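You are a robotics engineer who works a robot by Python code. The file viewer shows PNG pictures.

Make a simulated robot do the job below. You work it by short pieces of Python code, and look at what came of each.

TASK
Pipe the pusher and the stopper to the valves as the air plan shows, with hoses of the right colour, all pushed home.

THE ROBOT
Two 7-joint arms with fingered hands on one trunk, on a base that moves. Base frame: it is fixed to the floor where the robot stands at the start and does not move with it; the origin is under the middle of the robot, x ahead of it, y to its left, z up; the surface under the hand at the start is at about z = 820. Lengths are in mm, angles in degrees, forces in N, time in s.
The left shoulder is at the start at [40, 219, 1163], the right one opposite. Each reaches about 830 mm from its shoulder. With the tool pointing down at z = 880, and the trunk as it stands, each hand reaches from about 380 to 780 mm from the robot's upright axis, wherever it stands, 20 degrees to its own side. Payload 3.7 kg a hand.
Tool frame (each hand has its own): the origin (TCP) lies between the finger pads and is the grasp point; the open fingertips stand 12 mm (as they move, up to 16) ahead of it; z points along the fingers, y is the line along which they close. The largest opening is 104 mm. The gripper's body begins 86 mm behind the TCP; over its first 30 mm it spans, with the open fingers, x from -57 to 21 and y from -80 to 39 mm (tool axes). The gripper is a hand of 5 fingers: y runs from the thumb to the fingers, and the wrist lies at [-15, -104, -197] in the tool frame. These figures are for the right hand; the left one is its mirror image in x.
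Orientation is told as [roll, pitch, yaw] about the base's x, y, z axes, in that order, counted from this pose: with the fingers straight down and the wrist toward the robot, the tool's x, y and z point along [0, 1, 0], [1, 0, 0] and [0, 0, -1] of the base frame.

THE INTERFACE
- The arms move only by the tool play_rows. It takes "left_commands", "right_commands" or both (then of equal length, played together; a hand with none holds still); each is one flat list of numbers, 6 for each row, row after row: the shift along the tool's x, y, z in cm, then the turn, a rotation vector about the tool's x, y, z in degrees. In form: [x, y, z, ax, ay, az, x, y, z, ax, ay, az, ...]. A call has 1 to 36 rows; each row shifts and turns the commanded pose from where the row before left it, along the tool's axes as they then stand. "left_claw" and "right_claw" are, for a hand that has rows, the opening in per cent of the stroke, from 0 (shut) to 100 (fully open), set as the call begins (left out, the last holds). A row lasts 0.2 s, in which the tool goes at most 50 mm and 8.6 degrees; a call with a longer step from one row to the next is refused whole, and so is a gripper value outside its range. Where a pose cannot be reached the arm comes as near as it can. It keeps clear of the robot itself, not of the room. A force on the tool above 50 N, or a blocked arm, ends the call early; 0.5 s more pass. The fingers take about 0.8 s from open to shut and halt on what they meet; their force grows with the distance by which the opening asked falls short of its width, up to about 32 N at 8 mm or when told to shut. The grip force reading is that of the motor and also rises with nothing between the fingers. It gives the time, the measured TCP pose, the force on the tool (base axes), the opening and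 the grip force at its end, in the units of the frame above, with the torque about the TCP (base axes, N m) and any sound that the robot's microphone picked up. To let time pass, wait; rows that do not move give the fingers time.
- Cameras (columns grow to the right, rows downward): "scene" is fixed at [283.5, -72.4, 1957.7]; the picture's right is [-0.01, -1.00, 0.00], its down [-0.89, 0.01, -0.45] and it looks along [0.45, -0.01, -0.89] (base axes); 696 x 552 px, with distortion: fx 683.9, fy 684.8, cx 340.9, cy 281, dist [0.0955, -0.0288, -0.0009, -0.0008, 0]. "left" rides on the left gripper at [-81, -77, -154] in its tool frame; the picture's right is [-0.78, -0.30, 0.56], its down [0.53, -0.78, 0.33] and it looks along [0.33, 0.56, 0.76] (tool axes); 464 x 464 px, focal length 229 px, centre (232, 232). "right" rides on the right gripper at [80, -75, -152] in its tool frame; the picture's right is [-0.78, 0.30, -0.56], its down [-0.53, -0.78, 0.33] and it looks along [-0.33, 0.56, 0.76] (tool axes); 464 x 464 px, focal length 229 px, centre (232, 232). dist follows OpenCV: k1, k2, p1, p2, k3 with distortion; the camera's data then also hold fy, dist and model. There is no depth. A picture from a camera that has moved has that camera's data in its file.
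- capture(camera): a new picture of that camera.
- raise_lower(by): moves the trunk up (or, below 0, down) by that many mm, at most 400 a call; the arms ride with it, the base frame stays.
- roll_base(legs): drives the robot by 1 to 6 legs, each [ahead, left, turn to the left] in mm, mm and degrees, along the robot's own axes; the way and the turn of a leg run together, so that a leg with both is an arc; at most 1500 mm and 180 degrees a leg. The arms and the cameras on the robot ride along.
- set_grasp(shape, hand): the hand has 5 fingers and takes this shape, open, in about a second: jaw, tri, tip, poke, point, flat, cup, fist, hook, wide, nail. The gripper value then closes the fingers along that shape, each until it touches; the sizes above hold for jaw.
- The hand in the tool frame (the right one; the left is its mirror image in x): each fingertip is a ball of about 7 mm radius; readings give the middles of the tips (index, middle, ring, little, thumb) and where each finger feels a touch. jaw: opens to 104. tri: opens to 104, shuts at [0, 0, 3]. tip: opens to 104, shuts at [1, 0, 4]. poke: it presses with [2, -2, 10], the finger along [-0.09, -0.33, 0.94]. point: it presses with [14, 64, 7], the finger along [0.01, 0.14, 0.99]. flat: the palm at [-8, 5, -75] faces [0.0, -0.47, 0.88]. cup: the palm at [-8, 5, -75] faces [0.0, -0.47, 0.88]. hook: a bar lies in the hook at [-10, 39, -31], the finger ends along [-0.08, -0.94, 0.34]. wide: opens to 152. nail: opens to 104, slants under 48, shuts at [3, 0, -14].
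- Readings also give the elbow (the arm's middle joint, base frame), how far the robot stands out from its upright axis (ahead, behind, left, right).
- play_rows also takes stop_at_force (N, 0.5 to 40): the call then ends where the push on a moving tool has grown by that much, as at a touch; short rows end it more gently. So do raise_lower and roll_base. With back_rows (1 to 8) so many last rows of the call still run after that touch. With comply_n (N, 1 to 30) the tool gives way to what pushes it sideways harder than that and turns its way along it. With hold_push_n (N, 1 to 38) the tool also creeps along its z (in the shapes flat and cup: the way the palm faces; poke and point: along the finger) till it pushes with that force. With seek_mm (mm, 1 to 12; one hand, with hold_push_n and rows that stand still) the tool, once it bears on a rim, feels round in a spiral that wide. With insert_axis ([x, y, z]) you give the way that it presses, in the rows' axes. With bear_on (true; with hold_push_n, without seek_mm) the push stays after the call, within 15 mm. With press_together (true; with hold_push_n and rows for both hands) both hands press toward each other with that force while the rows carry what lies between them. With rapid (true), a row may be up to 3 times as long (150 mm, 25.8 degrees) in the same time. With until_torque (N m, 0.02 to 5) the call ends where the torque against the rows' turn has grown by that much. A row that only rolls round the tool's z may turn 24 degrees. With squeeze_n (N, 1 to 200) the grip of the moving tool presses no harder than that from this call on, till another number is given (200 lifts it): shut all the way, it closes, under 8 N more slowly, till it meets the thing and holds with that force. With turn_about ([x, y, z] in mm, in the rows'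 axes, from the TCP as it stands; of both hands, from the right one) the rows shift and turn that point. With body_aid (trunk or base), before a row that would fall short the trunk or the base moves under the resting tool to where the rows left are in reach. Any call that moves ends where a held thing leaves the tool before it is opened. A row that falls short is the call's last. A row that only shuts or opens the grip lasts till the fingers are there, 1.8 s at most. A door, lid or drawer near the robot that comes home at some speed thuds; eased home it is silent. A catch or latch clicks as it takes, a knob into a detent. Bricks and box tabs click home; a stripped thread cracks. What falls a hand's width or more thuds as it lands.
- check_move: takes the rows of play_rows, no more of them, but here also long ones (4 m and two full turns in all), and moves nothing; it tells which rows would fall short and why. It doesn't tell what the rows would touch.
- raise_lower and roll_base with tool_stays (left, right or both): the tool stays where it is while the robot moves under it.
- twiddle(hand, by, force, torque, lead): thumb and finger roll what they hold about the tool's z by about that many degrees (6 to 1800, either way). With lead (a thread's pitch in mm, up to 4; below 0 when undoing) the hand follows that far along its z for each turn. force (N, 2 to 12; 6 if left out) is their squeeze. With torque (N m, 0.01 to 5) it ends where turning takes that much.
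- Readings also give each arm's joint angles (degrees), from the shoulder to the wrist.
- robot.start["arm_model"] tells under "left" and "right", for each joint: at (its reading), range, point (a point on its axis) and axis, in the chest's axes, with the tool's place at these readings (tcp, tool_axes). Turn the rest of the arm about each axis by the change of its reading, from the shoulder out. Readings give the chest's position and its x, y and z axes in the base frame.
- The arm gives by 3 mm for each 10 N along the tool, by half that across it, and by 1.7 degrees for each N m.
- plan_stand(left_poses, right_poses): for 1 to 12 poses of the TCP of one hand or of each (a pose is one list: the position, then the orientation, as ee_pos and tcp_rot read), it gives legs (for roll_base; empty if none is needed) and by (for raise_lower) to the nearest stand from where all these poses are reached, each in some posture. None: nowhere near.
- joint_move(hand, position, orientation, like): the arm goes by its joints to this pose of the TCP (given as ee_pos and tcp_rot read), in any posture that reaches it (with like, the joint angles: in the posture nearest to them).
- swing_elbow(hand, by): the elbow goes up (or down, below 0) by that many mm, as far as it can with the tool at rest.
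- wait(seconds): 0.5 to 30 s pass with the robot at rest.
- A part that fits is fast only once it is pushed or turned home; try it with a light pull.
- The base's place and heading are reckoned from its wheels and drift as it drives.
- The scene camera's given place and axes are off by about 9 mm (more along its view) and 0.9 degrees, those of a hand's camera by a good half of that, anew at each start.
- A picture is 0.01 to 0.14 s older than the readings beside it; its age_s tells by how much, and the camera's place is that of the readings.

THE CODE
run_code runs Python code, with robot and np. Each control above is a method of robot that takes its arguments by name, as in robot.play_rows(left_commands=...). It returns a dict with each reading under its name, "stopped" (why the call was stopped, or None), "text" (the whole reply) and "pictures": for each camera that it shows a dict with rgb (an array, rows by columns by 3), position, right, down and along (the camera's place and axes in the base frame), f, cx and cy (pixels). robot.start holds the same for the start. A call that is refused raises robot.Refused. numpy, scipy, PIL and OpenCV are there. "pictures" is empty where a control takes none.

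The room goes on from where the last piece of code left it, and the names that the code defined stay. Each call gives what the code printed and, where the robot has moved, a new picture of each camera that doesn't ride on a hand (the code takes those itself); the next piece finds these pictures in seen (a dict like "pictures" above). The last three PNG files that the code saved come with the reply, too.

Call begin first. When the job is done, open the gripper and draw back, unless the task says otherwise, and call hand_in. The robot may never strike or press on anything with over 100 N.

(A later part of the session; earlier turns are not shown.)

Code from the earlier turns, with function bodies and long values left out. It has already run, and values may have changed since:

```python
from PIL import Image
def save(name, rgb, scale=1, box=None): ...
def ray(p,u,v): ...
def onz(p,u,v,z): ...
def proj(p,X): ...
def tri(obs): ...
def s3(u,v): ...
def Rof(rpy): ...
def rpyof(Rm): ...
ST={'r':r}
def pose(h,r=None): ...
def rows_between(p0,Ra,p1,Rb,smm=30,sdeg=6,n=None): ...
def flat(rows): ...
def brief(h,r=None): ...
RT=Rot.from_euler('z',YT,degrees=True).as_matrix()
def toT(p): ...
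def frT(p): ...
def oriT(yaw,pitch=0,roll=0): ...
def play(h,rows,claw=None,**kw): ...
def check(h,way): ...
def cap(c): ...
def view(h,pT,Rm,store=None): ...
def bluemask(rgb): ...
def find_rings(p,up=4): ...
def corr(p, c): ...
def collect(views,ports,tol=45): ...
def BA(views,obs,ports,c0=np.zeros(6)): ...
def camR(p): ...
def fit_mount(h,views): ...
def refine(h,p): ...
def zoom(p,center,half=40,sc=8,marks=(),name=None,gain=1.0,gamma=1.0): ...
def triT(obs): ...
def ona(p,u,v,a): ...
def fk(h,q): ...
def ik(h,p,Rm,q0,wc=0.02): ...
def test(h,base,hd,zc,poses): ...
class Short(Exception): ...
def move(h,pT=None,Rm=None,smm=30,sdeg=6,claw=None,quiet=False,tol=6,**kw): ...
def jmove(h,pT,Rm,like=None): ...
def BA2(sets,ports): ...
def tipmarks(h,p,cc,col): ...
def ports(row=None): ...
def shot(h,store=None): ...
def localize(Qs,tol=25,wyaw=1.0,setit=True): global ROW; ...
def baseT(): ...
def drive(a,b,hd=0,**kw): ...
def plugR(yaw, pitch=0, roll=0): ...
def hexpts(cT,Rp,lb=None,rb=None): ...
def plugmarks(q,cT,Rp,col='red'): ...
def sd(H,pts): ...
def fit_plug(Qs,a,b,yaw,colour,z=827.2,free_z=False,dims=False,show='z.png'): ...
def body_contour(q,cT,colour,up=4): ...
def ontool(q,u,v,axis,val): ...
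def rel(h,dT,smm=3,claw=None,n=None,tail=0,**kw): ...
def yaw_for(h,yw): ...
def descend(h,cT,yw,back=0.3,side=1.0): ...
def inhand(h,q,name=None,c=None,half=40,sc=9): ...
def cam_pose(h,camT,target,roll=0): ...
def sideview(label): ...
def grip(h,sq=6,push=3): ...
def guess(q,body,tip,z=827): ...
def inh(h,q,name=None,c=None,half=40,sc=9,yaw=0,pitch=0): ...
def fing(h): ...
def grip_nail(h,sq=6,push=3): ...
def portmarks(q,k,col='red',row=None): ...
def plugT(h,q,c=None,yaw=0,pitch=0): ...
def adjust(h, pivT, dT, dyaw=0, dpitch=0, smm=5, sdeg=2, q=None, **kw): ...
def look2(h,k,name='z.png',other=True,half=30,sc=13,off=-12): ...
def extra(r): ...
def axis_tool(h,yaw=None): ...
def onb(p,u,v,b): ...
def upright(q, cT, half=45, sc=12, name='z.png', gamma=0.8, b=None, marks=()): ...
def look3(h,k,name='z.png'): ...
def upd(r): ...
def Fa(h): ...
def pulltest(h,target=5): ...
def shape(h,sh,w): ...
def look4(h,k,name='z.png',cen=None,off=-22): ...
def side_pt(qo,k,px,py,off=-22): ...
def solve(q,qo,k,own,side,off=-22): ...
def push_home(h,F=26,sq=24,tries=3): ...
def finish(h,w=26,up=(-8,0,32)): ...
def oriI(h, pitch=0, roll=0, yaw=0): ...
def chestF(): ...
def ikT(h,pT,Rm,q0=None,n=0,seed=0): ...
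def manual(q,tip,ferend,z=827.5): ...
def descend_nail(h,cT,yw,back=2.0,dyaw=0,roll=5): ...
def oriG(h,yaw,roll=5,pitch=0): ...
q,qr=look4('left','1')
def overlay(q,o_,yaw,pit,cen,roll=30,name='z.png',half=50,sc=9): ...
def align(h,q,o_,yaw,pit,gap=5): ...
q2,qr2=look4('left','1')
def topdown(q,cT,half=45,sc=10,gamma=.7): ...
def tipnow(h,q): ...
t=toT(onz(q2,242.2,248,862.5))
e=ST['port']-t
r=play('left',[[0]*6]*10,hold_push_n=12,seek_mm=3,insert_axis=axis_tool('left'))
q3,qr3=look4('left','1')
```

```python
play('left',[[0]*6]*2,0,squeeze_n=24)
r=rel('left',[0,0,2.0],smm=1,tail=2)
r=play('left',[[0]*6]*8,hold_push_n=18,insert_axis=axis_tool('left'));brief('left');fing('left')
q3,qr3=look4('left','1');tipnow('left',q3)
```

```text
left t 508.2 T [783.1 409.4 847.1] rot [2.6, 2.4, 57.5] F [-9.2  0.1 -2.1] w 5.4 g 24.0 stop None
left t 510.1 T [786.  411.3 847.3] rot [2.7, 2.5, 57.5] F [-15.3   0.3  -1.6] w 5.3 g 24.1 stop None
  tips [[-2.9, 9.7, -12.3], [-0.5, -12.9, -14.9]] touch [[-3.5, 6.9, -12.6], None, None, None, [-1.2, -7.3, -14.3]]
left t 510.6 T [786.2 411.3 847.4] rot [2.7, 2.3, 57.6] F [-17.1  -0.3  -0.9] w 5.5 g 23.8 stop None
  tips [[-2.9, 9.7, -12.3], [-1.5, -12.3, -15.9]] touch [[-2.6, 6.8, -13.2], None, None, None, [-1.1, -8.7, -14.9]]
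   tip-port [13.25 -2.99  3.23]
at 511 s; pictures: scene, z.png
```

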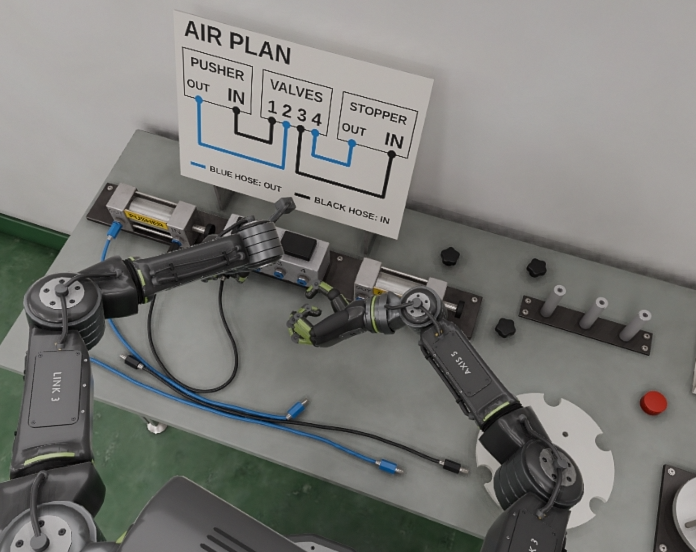

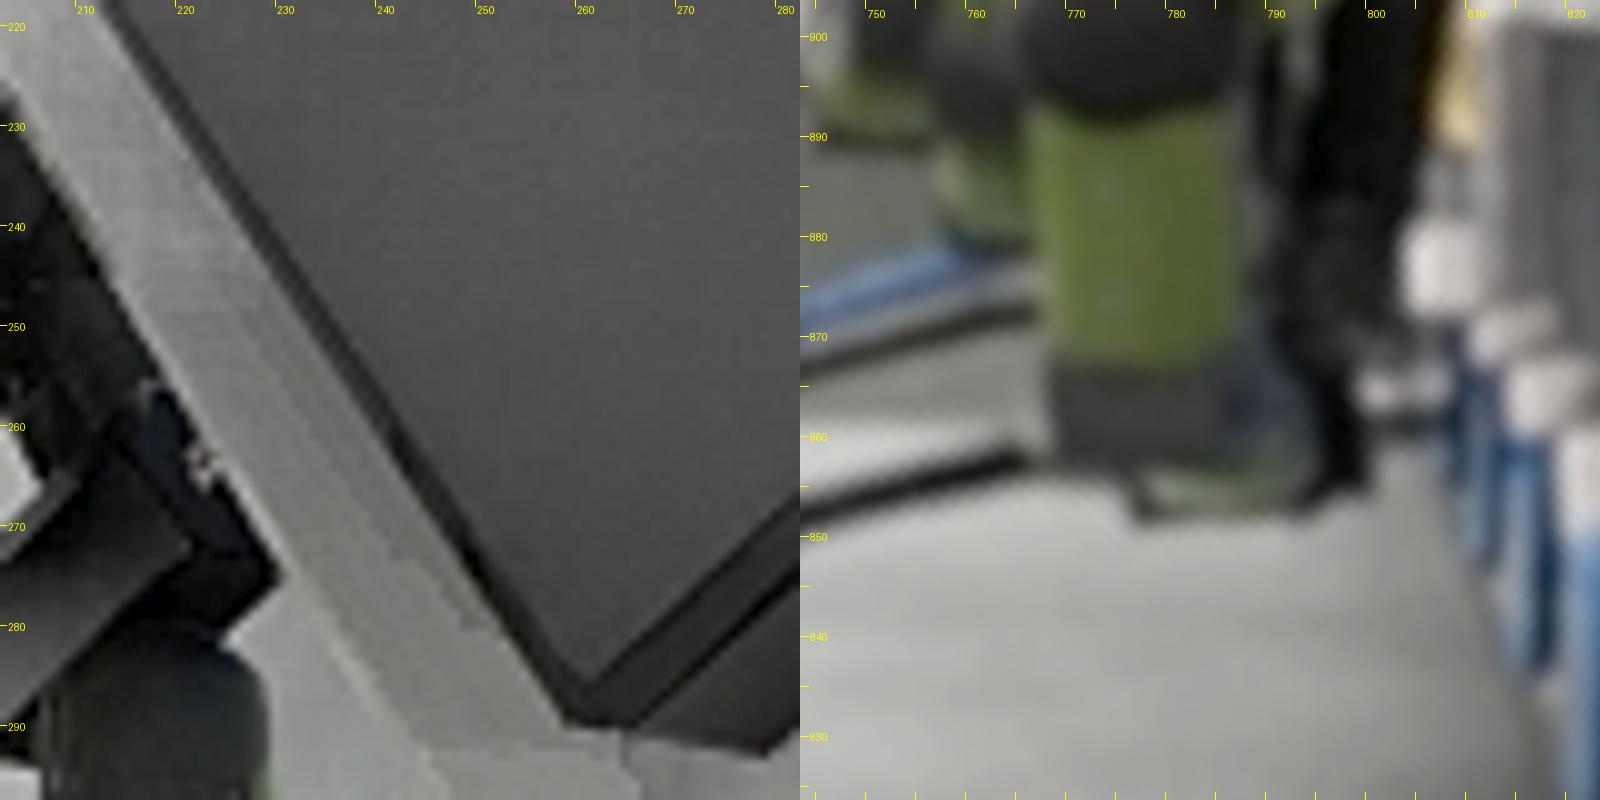

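```python
ok=push_home('left',F=27,sq=28,tries=1);print(ok)
q3,qr3=look4('left','1');tipnow('left',q3)
```

```text
left t 513.4 T [789.9 409.9 847. ] rot [2.8, 2.3, 57.8] F [-24.3  -0.    0.1] w 5.3 g 28.1 stop None
  tips [[-2.9, 9.7, -12.3], [0.2, -13.3, -15.9]] touch [[-3.9, 7.2, -13.3], None, None, None, [1.0, -7.1, -14.2]]
False
left t 514.4 T [789.9 409.9 847.1] rot [2.8, 2.3, 57.8] F [-25.8  -0.1   0.6] w 5.3 g 28.1 stop None
  tips [[-2.9, 9.7, -12.3], [0.2, -13.3, -15.9]] touch [[-3.7, 7.2, -12.9], None, None, None, [0.8, -8.0, -14.1]]
   tip-port [15.13 -3.4   3.55]
at 514 s; pictures: scene, z.png
```

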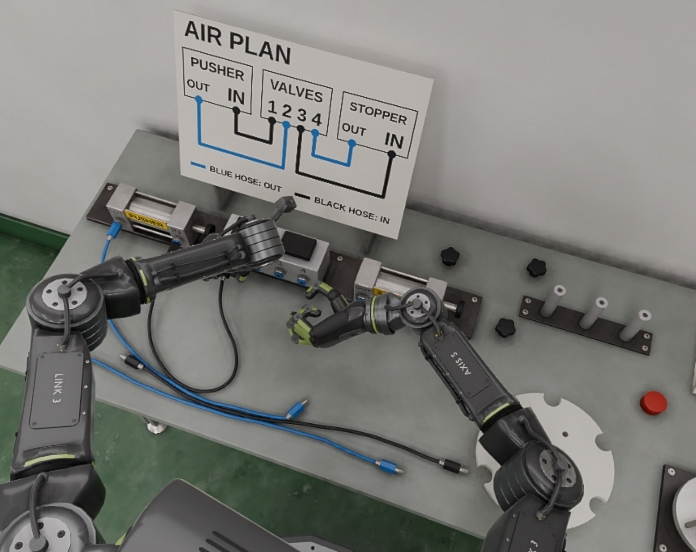

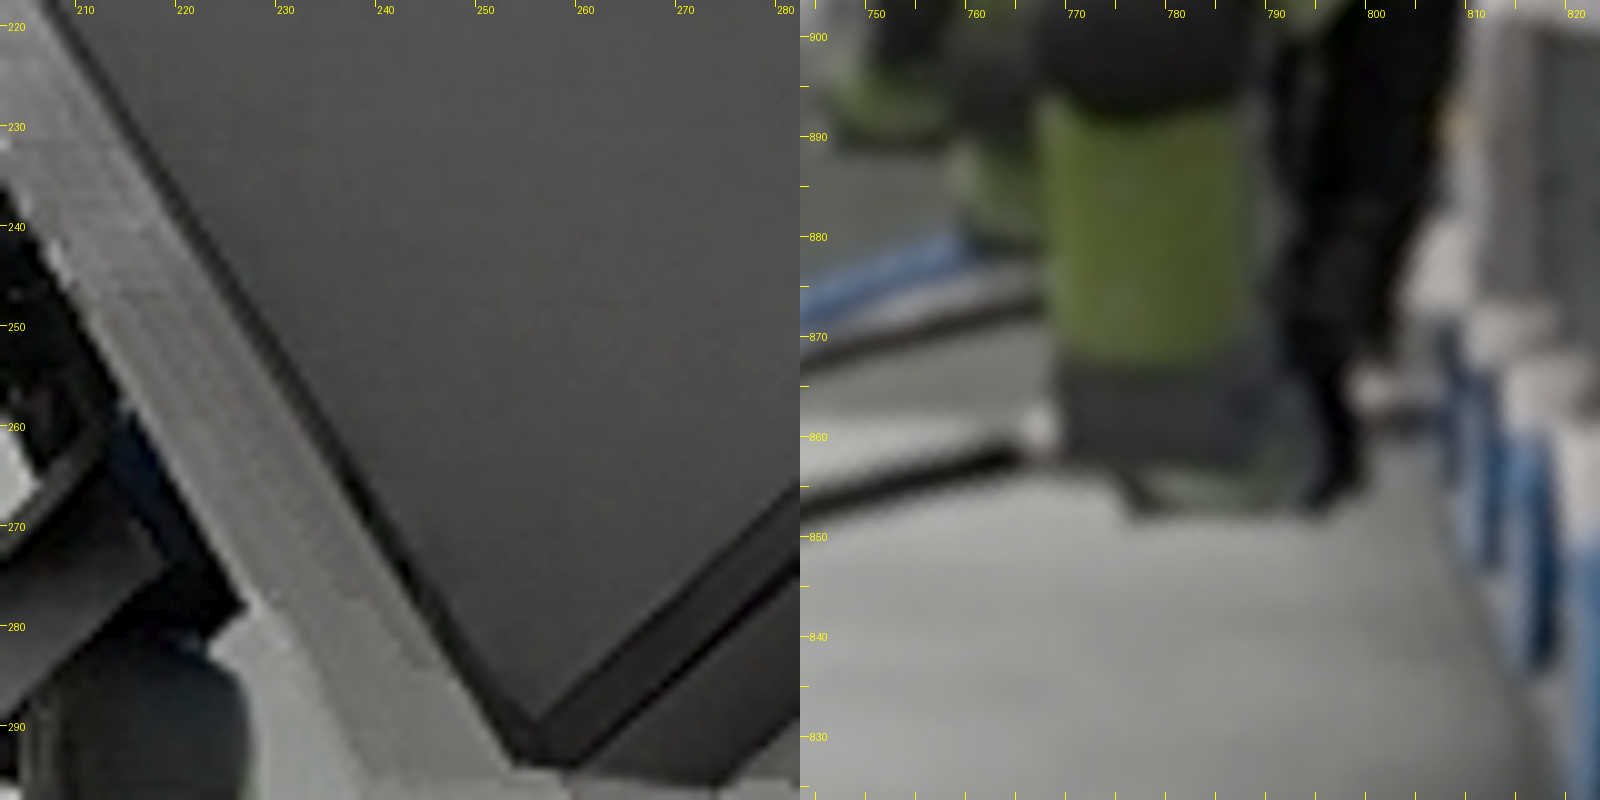

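```python
a=topdown(q3,[790,410,863],35,11)
r=rel('left',[-7,0,0],smm=1,tail=3)
r=rel('left',[-2,0,0],smm=1,tail=3) if Fa('left')[0]<-7 else r
q3,qr3=look4('left','1');tipnow('left',q3)
Image.fromarray(np.hstack([a,topdown(q3,[790,410,863],35,11,gamma=.5)])).save('z2.png')
```

```text
left t 516.5 T [786.9 410.5 847.1] rot [2.7, 2.3, 57.5] F [-13.8   0.1  -0.8] w 5.3 g 27.3 stop None
left t 517.6 T [786.3 409.3 848.9] rot [2.7, 2.4, 57.4] F [-8.3  0.  -1.5] w 5.3 g 28.0 stop None
left t 518.1 T [786.5 409.3 849. ] rot [2.7, 2.5, 57.5] F [-6.9 -0.6 -2.1] w 5.2 g 27.9 stop None
  tips [[-2.9, 9.7, -12.3], [-0.7, -12.3, -15.4]] touch [[-4.1, 7.2, -13.5], None, None, None, [-0.4, -8.1, -15.2]]
   tip-port [13.46 -3.2   5.  ]
at 518 s; pictures: scene, z.png, z2.png
```

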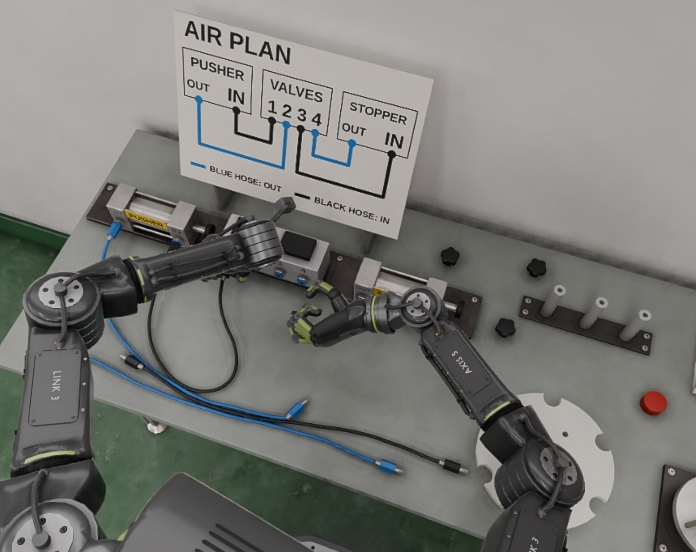

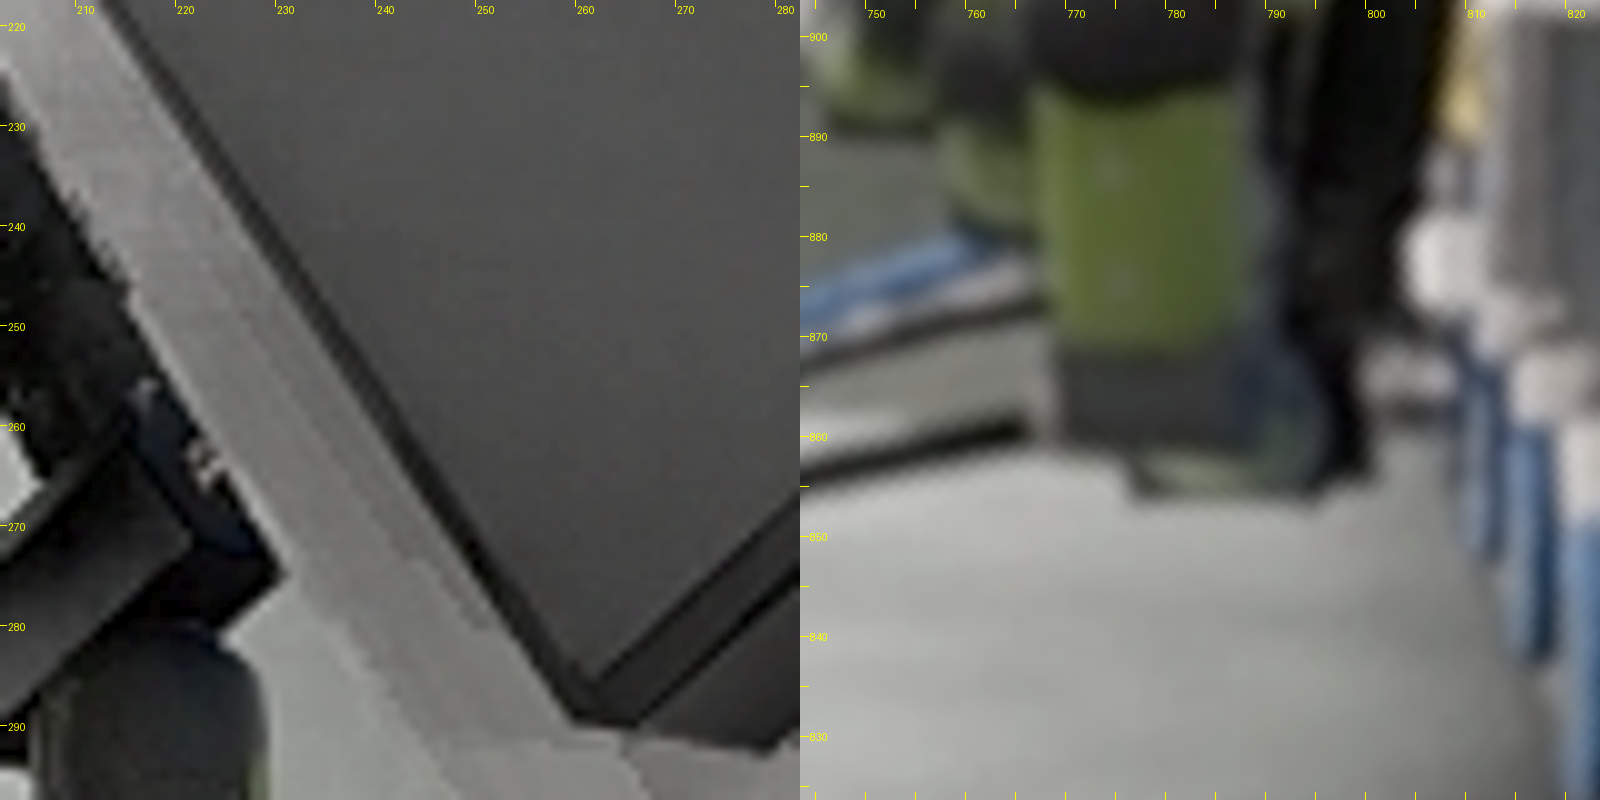

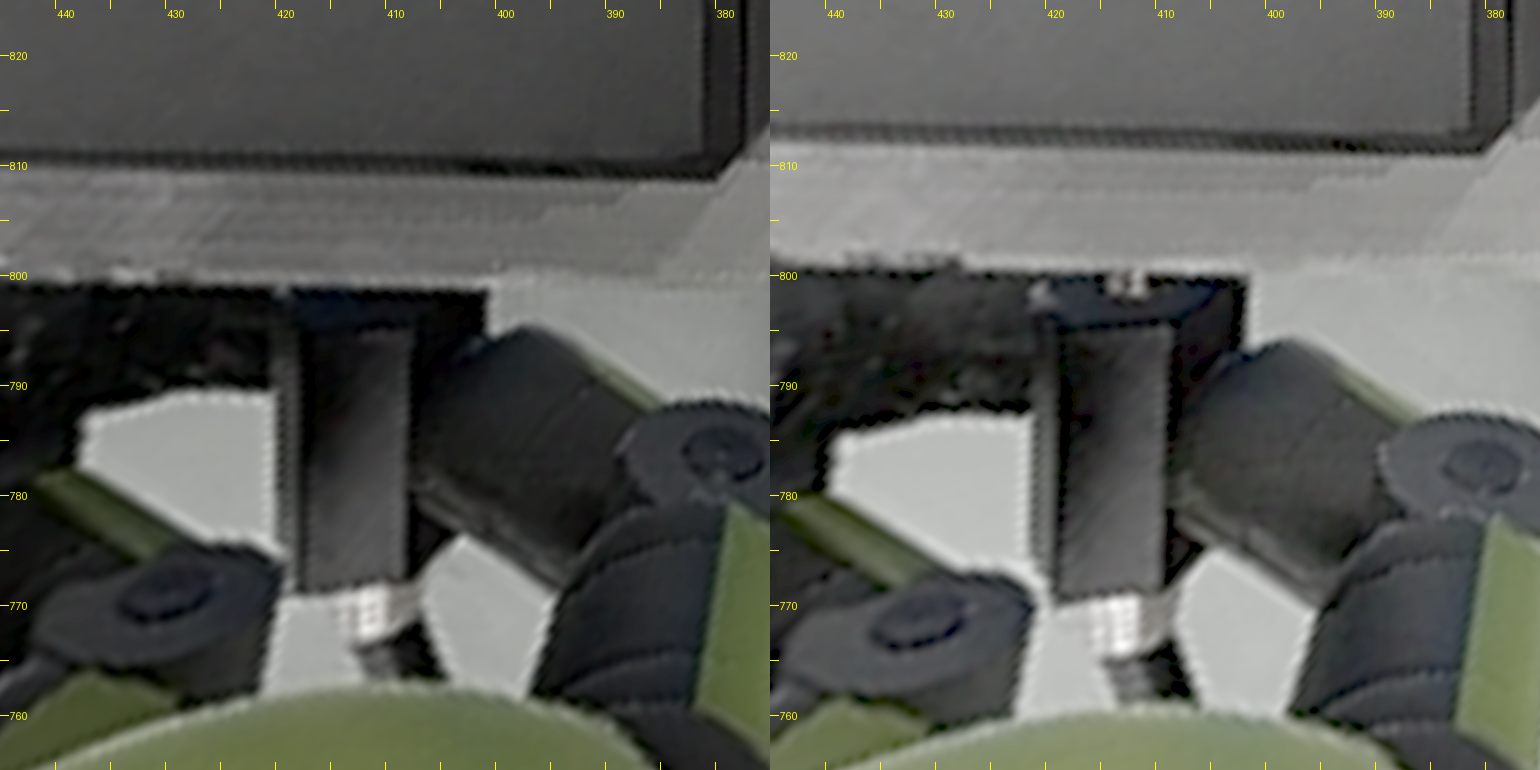

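```python
def wiggle_push(h,F,amp=1.0,n=12,per=6):
    p,Rm=pose(h);rows=[];prev=np.zeros(3)
    for i in range(1,n+1):
        t=2*np.pi*i/per;k=amp*np.sin(np.pi*i/n)**0.5 if i<n else 0
        cur=np.array([0,k*np.sin(t),k*np.cos(t)]);rows.append(list(Rm.T@frT(cur-prev)/10)+[0,0,0]);prev=cur
    r=play(h,rows+[[0]*6]*2,hold_push_n=F,insert_axis=axis_tool(h));brief(h);fing(h);return r
play('left',[[0]*6]*2,0,squeeze_n=31)
rel('left',[0,0,-0.7],smm=1)
r=wiggle_push('left',32,1.0,n=18)
q3,qr3=look4('left','1');tipnow('left',q3)
```

```text
left t 518.9 T [786.6 409.3 848.9] rot [2.8, 2.5, 57.5] F [-9.2 -1.1 -0.7] w 4.8 g 31.1 stop None
left t 523.1 T [793.  409.9 848.4] rot [3.0, 2.3, 57.9] F [-31.7  -2.3   1.9] w 4.4 g 31.4 stop None
  tips [[-2.9, 9.7, -12.3], [3.2, -12.0, -15.8]] touch [[-2.7, 7.2, -13.2], None, None, None, [4.7, -8.5, -14.8]]
left t 523.6 T [793.1 410.  848.4] rot [3.0, 2.3, 57.9] F [-31.7  -1.5   2.5] w 4.4 g 31.5 stop None
  tips [[-2.9, 9.7, -12.3], [3.2, -12.0, -15.8]] touch [[-2.9, 7.7, -12.6], None, None, None, [4.6, -7.5, -14.9]]
   tip-port [20.62 -3.47  4.13]
at 524 s; pictures: scene, z.png
```

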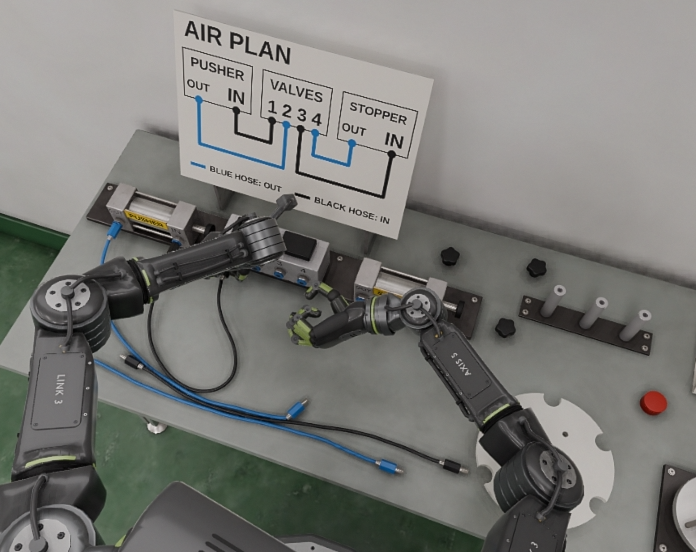

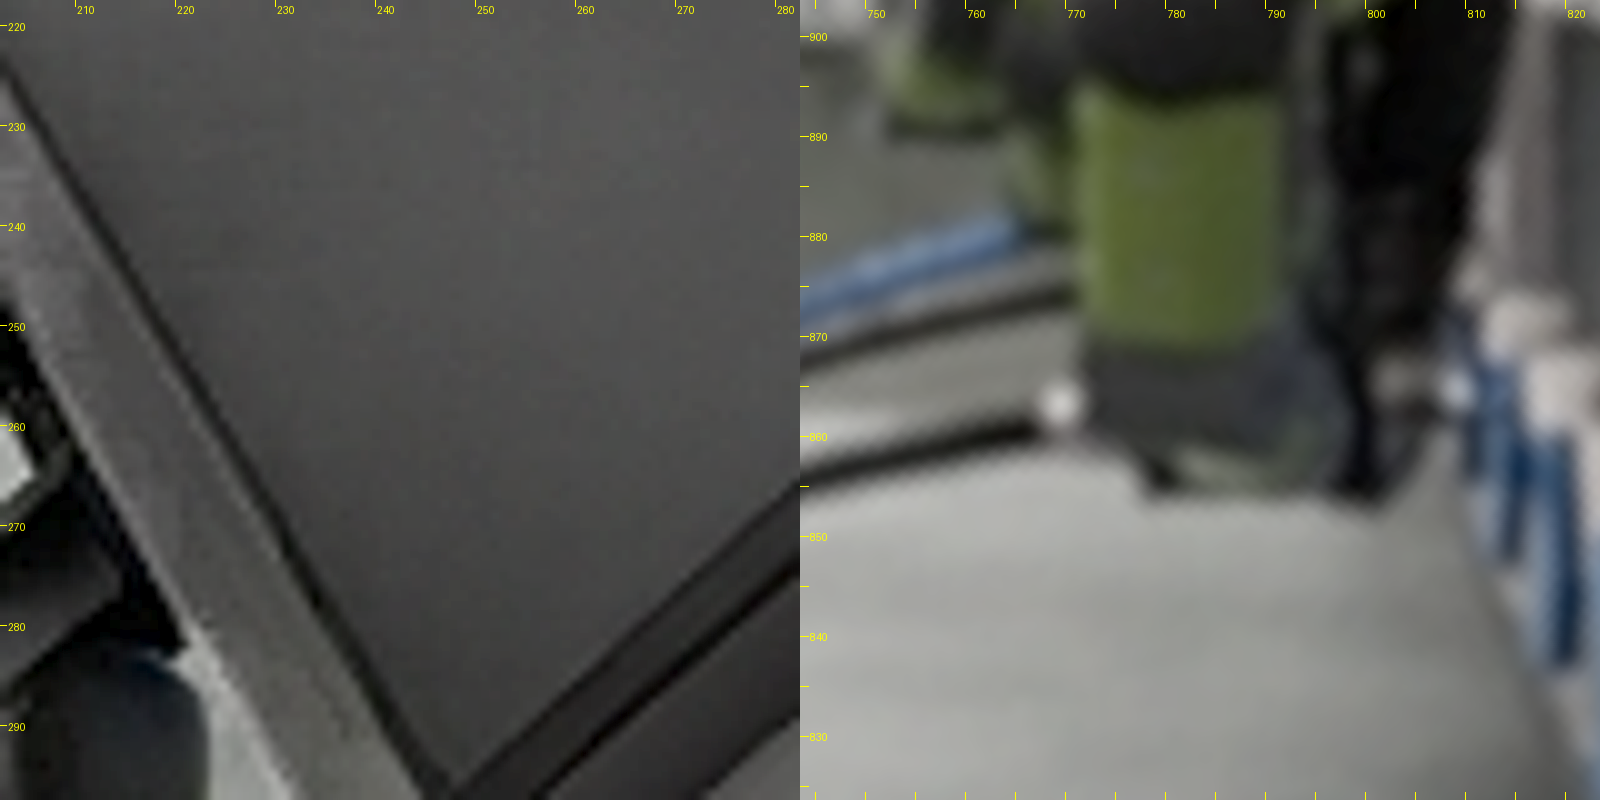

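```python
r=rel('left',[-12,0,0],smm=1,tail=3)
while Fa('left')[0]<-5: r=rel('left',[-2,0,0],smm=1,tail=3)
play('left',[[0]*6]*2,0,squeeze_n=16)
q3,qr3=look4('left','1')
Image.fromarray(np.hstack([topdown(q3,[790,412,863.6],30,12,gamma=.5),topdown(q3,[830,420,903],30,12,gamma=.8)])).save('z2.png')
print(toT(q3['position']),toT(q['position']))
```

```text
left t 526.7 T [789.1 409.4 848.6] rot [2.7, 2.5, 57.6] F [-8.4 -0.1 -0.7] w 4.9 g 31.5 stop None
left t 527.8 T [788.9 409.4 848.6] rot [2.5, 2.5, 57.5] F [-6.8 -1.1  0.4] w 4.9 g 31.3 stop None
left t 528.9 T [789.2 410.4 849.5] rot [2.5, 2.5, 57.4] F [-2.3  0.3 -0.9] w 4.9 g 30.5 stop None
left t 530.3 T [788.9 410.5 849.8] rot [2.6, 2.4, 57.5] F [-3.4  1.  -0. ] w 5.2 g 16.3 stop None
  tips [[-4.9, 10.9, -11.6], [1.3, -12.4, -16.6]] touch [[-5.0, 7.7, -12.2], None, None, None, [0.5, -8.6, -15.6]]
[859.55 330.35 990.13] [836.39 351.29 996.37]
at 530 s; pictures: scene, z.png, z2.png
```

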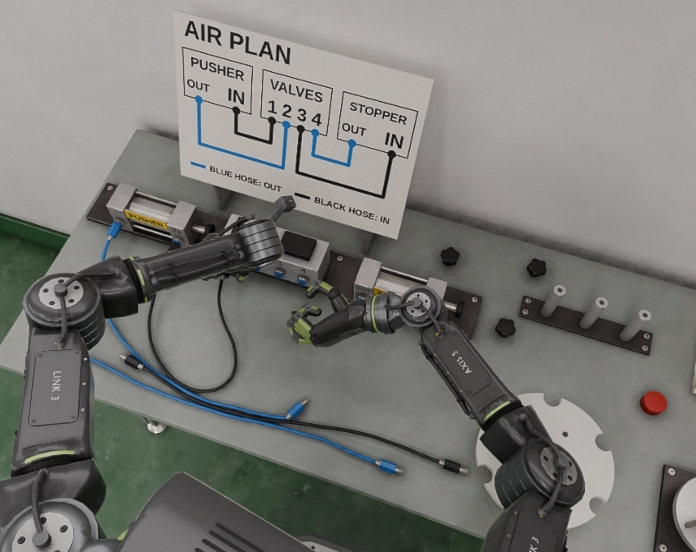

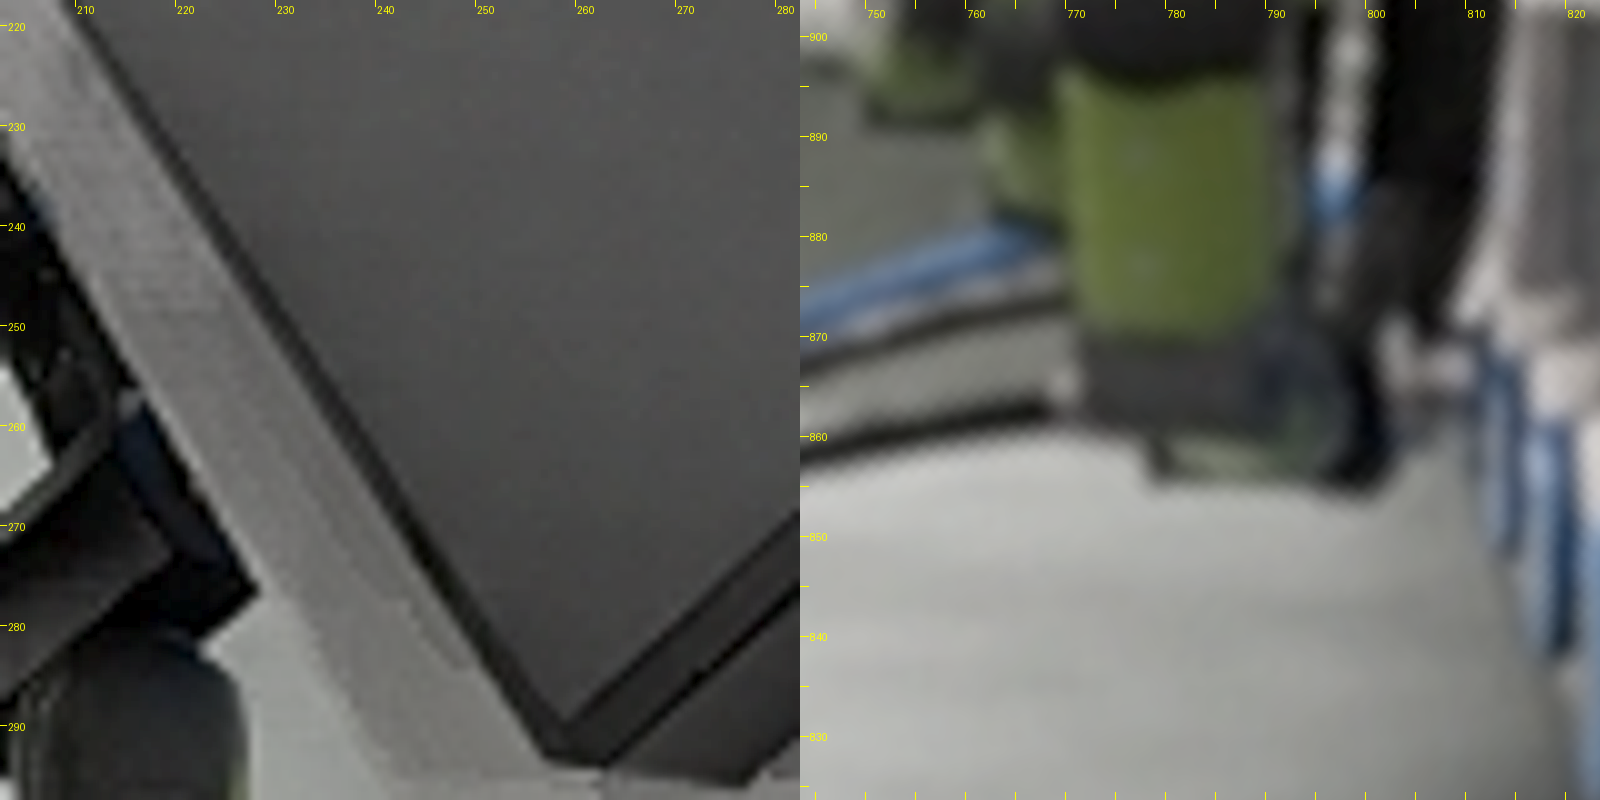

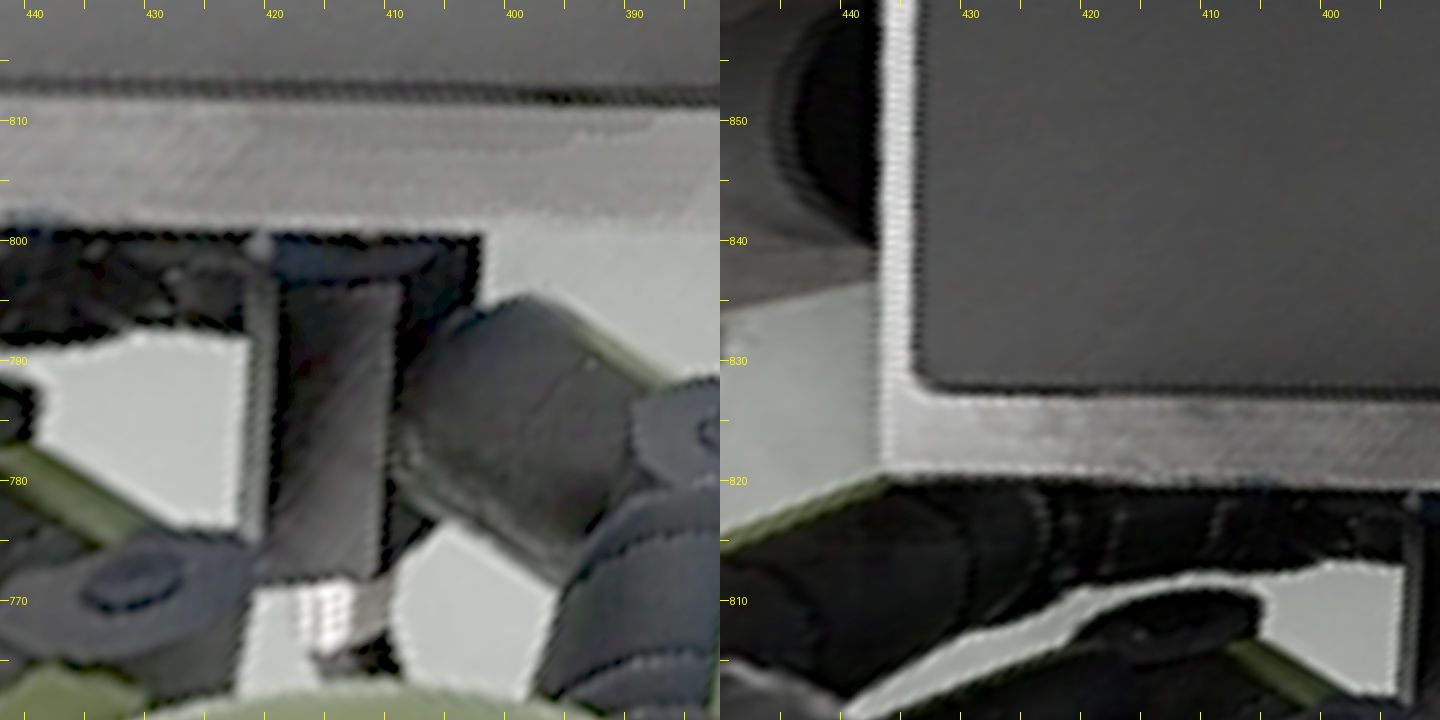

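```python
def wrench(h,n=4,E=None):
    Fs=[];Ts=[]
    for i in range(n):
        r=upd(robot.wait(seconds=0.5));Fs.append(r[h+'_mean force']);Ts.append(r[h+'_ft_torque'])
    F=RT.T@np.mean(Fs,0);T=RT.T@np.mean(Ts,0)
    E=np.array(E if E is not None else ST['port']+[2,0,0]);t=toT(shotpose(h))
    print('  F',F,'T_tcp',np.round(T,3),'M at stem',np.round(T-np.cross((E-t)/1000,F),3),'arm',E-t);return F,T
def shotpose(h): return refine(h,cap(h))['tcp']
np.set_printoptions(precision=3,suppress=True)
ST['port']=np.array([806.5,409.5,863.6])
wrench('left')
r=rel('left',[0,-1.5,-1],smm=1)
play('left',[[0]*6]*2,0,squeeze_n=22)
r=play('left',[[0]*6]*8,hold_push_n=18,insert_axis=axis_tool('left'));brief('left');fing('left')
wrench('left')
q3,qr3=look4('left','1')
```

```text
F [-3.611  0.968  0.152] T_tcp [-0.03   0.002  0.125] M at stem [-0.015  0.059  0.115] arm [19.342 -2.485 14.752]
left t 532.9 T [789.  410.3 849.6] rot [2.5, 2.4, 57.5] F [-3.3  2.3  2.9] w 5.5 g 15.8 stop None
left t 535.2 T [791.4 410.1 848.3] rot [2.7, 2.3, 57.8] F [-13.7   0.9   2.4] w 5.6 g 22.4 stop None
  tips [[-2.5, 9.5, -12.0], [2.9, -12.2, -16.4]] touch [[-2.3, 7.8, -13.0], None, None, None, [3.5, -8.3, -15.3]]
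  F [-19.935   1.572   3.392] T_tcp [-0.024 -0.264  0.12 ] M at stem [0.01  0.103 0.146] arm [16.227 -2.591 15.627]
left t 537.8 T [791.3 410.  847.9] rot [2.6, 2.3, 57.6] F [-20.3   1.8   3.6] w 6.0 g 22.5 stop None
  tips [[-2.5, 9.5, -12.0], [1.5, -12.0, -15.2]] touch [[-2.9, 6.3, -13.4], None, None, None, [2.2, -7.6, -14.5]]
at 538 s; pictures: scene, z.png
```

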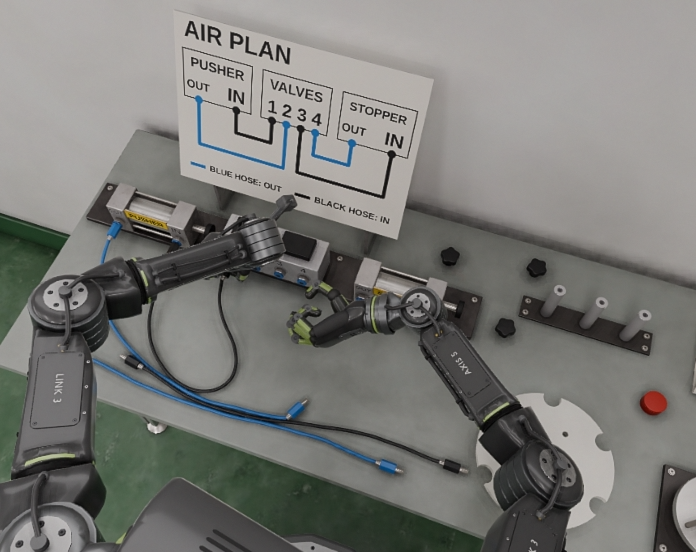

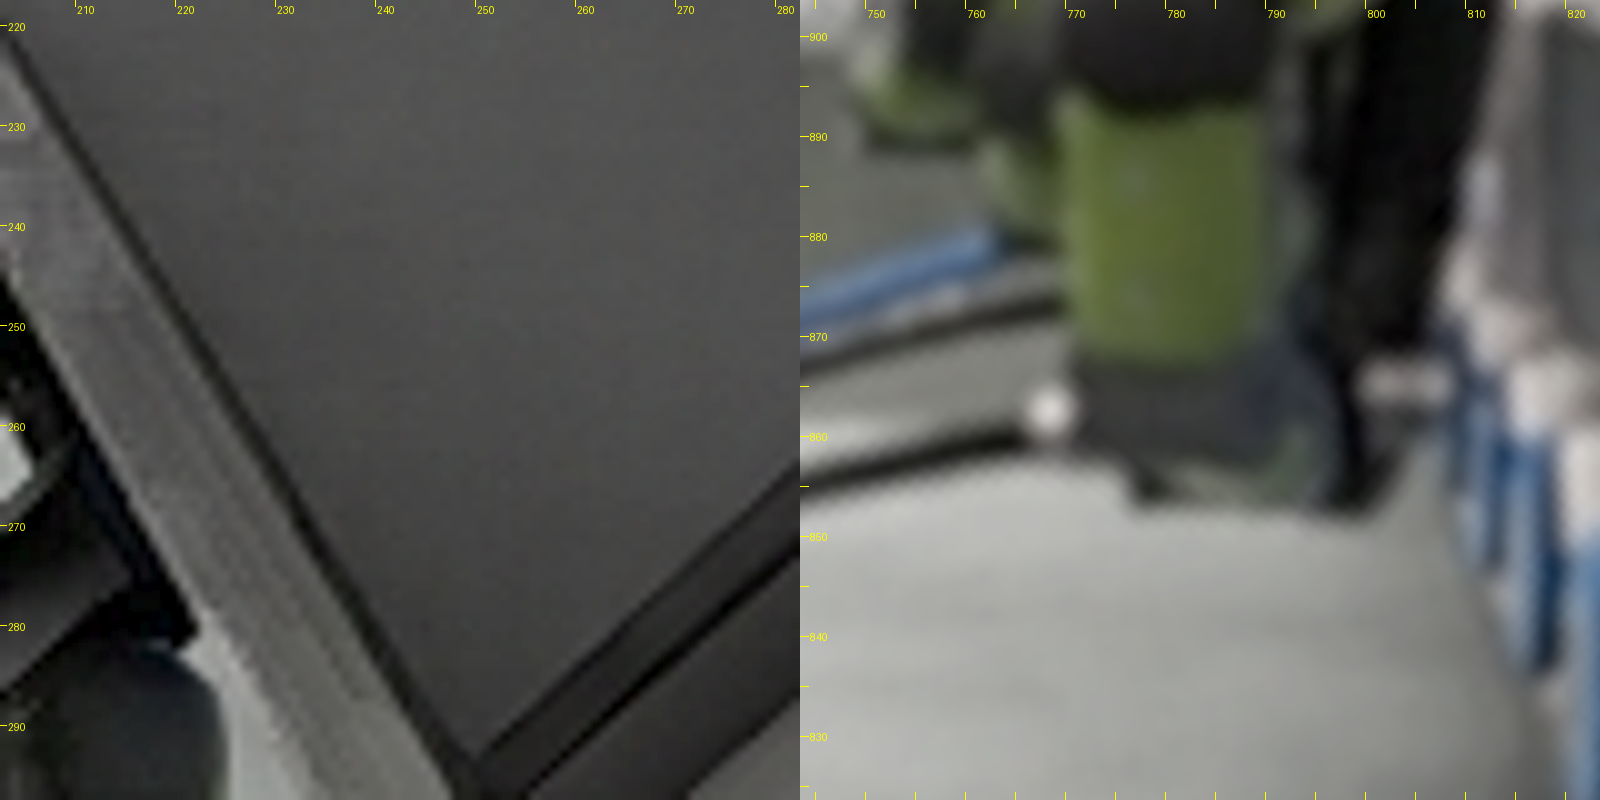

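```python
def pinchT(h):
    p,Rm=pose(h);s=1 if h=='right' else -1;return toT(p+Rm@np.array([1.5*s,-0.5,-14]))
r=rel('left',[-7,0,0.7],smm=1,tail=3)
play('left',[[0]*6]*2,0,squeeze_n=12)
adjust('left',pinchT('left'),[0,0,0],dyaw=14,sdeg=2);fing('left')
wrench('left',3)
q3,qr3=look4('left','1')
```

```text
left t 540.0 T [790.4 409.8 849.2] rot [2.5, 2.4, 57.5] F [-5.6  1.8 -0.2] w 5.8 g 22.3 stop None
left t 542.8 T [789.9 408.6 847.2] rot [2.2, 2.3, 71.1] F [-2.4 -0.2 -1.3] w 5.7 g 12.2 stop None
  tips [[-4.1, 9.7, -12.2], [1.9, -11.9, -16.6]] touch [[-4.5, 7.5, -12.5], None, None, None, [0.7, -6.3, -14.3]]
  F [-2.305  0.417 -0.437] T_tcp [-0.022 -0.008 -0.033] M at stem [-0.016  0.02  -0.039] arm [18.705 -0.801 15.741]
left t 544.8 T [789.5 408.4 847.3] rot [2.2, 2.4, 71.3] F [-2.5  0.6 -0.4] w 5.7 g 11.7 stop None
  tips [[-4.1, 9.7, -12.2], [0.9, -13.3, -15.8]] touch [[-4.0, 7.6, -12.7], None, None, None, [1.4, -7.5, -15.4]]
at 545 s; pictures: scene, z.png
```

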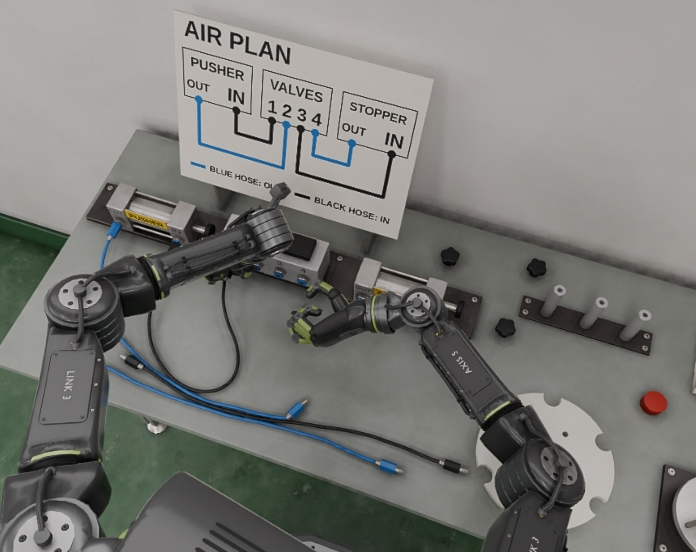

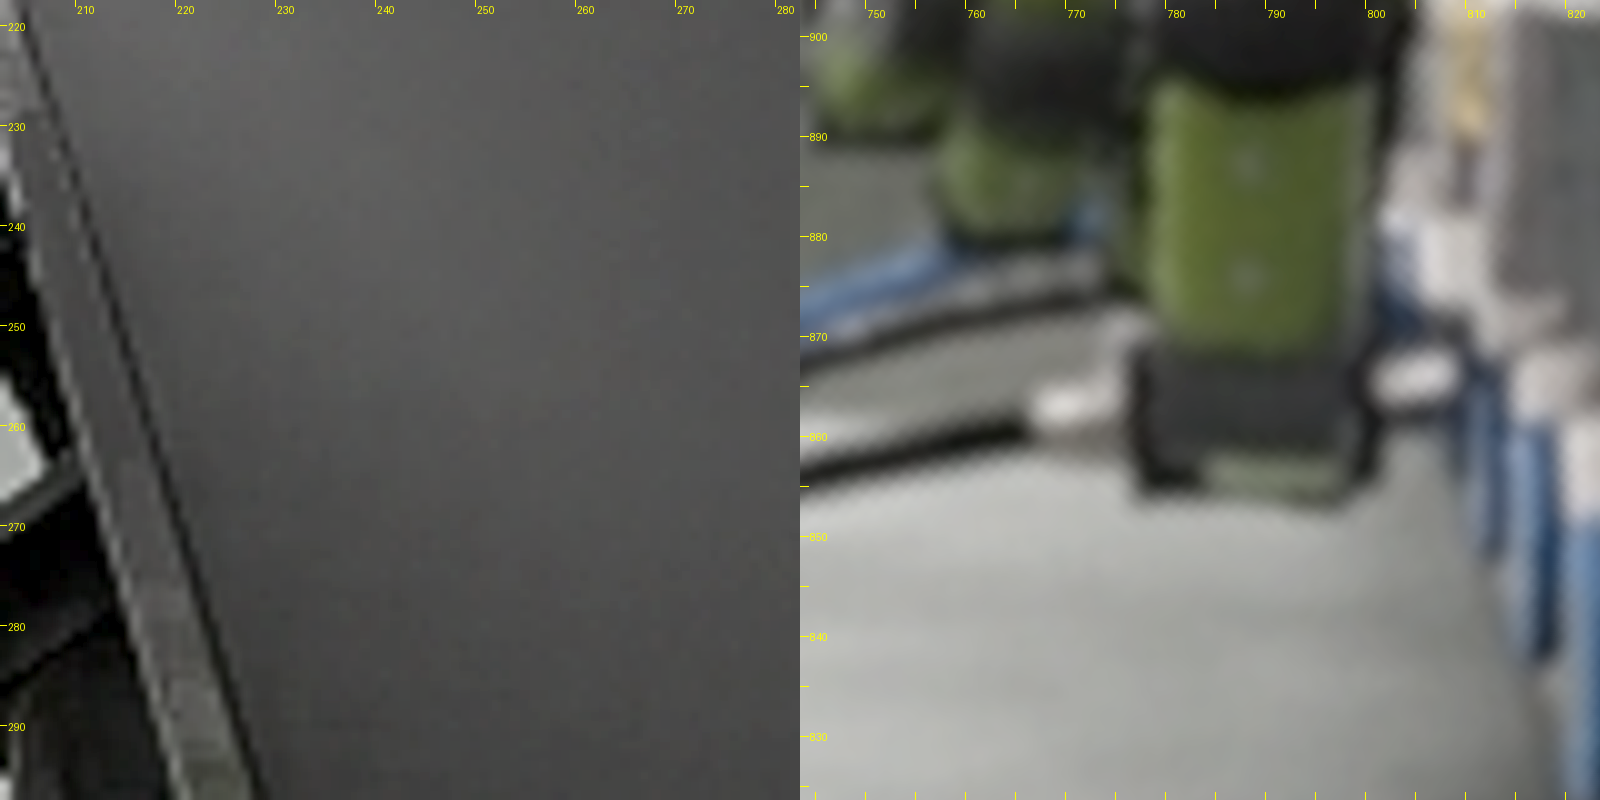

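```python
rel('left',[0,0,1.3],smm=1)
ok=push_home('left',F=25,sq=22,tries=1);print(ok)
if not ok: wrench('left',3)
q3,qr3=look4('left','1')
```

```text
left t 545.3 T [789.7 408.4 847.4] rot [2.3, 2.4, 71.3] F [-4.7  0.9 -0.7] w 5.7 g 11.7 stop None
left t 548.2 T [796.2 407.9 848.2] rot [2.6, 2.4, 71.4] F [-18.9  -0.3   0.1] w 5.2 g 21.9 stop None
  tips [[-2.7, 9.5, -12.7], [2.5, -11.5, -16.4]] touch [[-3.1, 7.3, -11.9], None, None, None, [3.5, -7.4, -14.1]]
False
  F [-23.418  -0.705   0.893] T_tcp [ 0.004 -0.304  0.073] M at stem [-0.007  0.094  0.092] arm [13.45  -0.375 16.483]
left t 550.8 T [796.3 407.9 848.2] rot [2.6, 2.4, 71.4] F [-23.4  -0.6   0.3] w 5.2 g 21.8 stop None
  tips [[-2.7, 9.5, -12.7], [2.5, -11.5, -16.4]] touch [[-3.1, 6.9, -13.0], None, None, None, [3.0, -6.1, -14.8]]
at 551 s; pictures: scene, z.png
```

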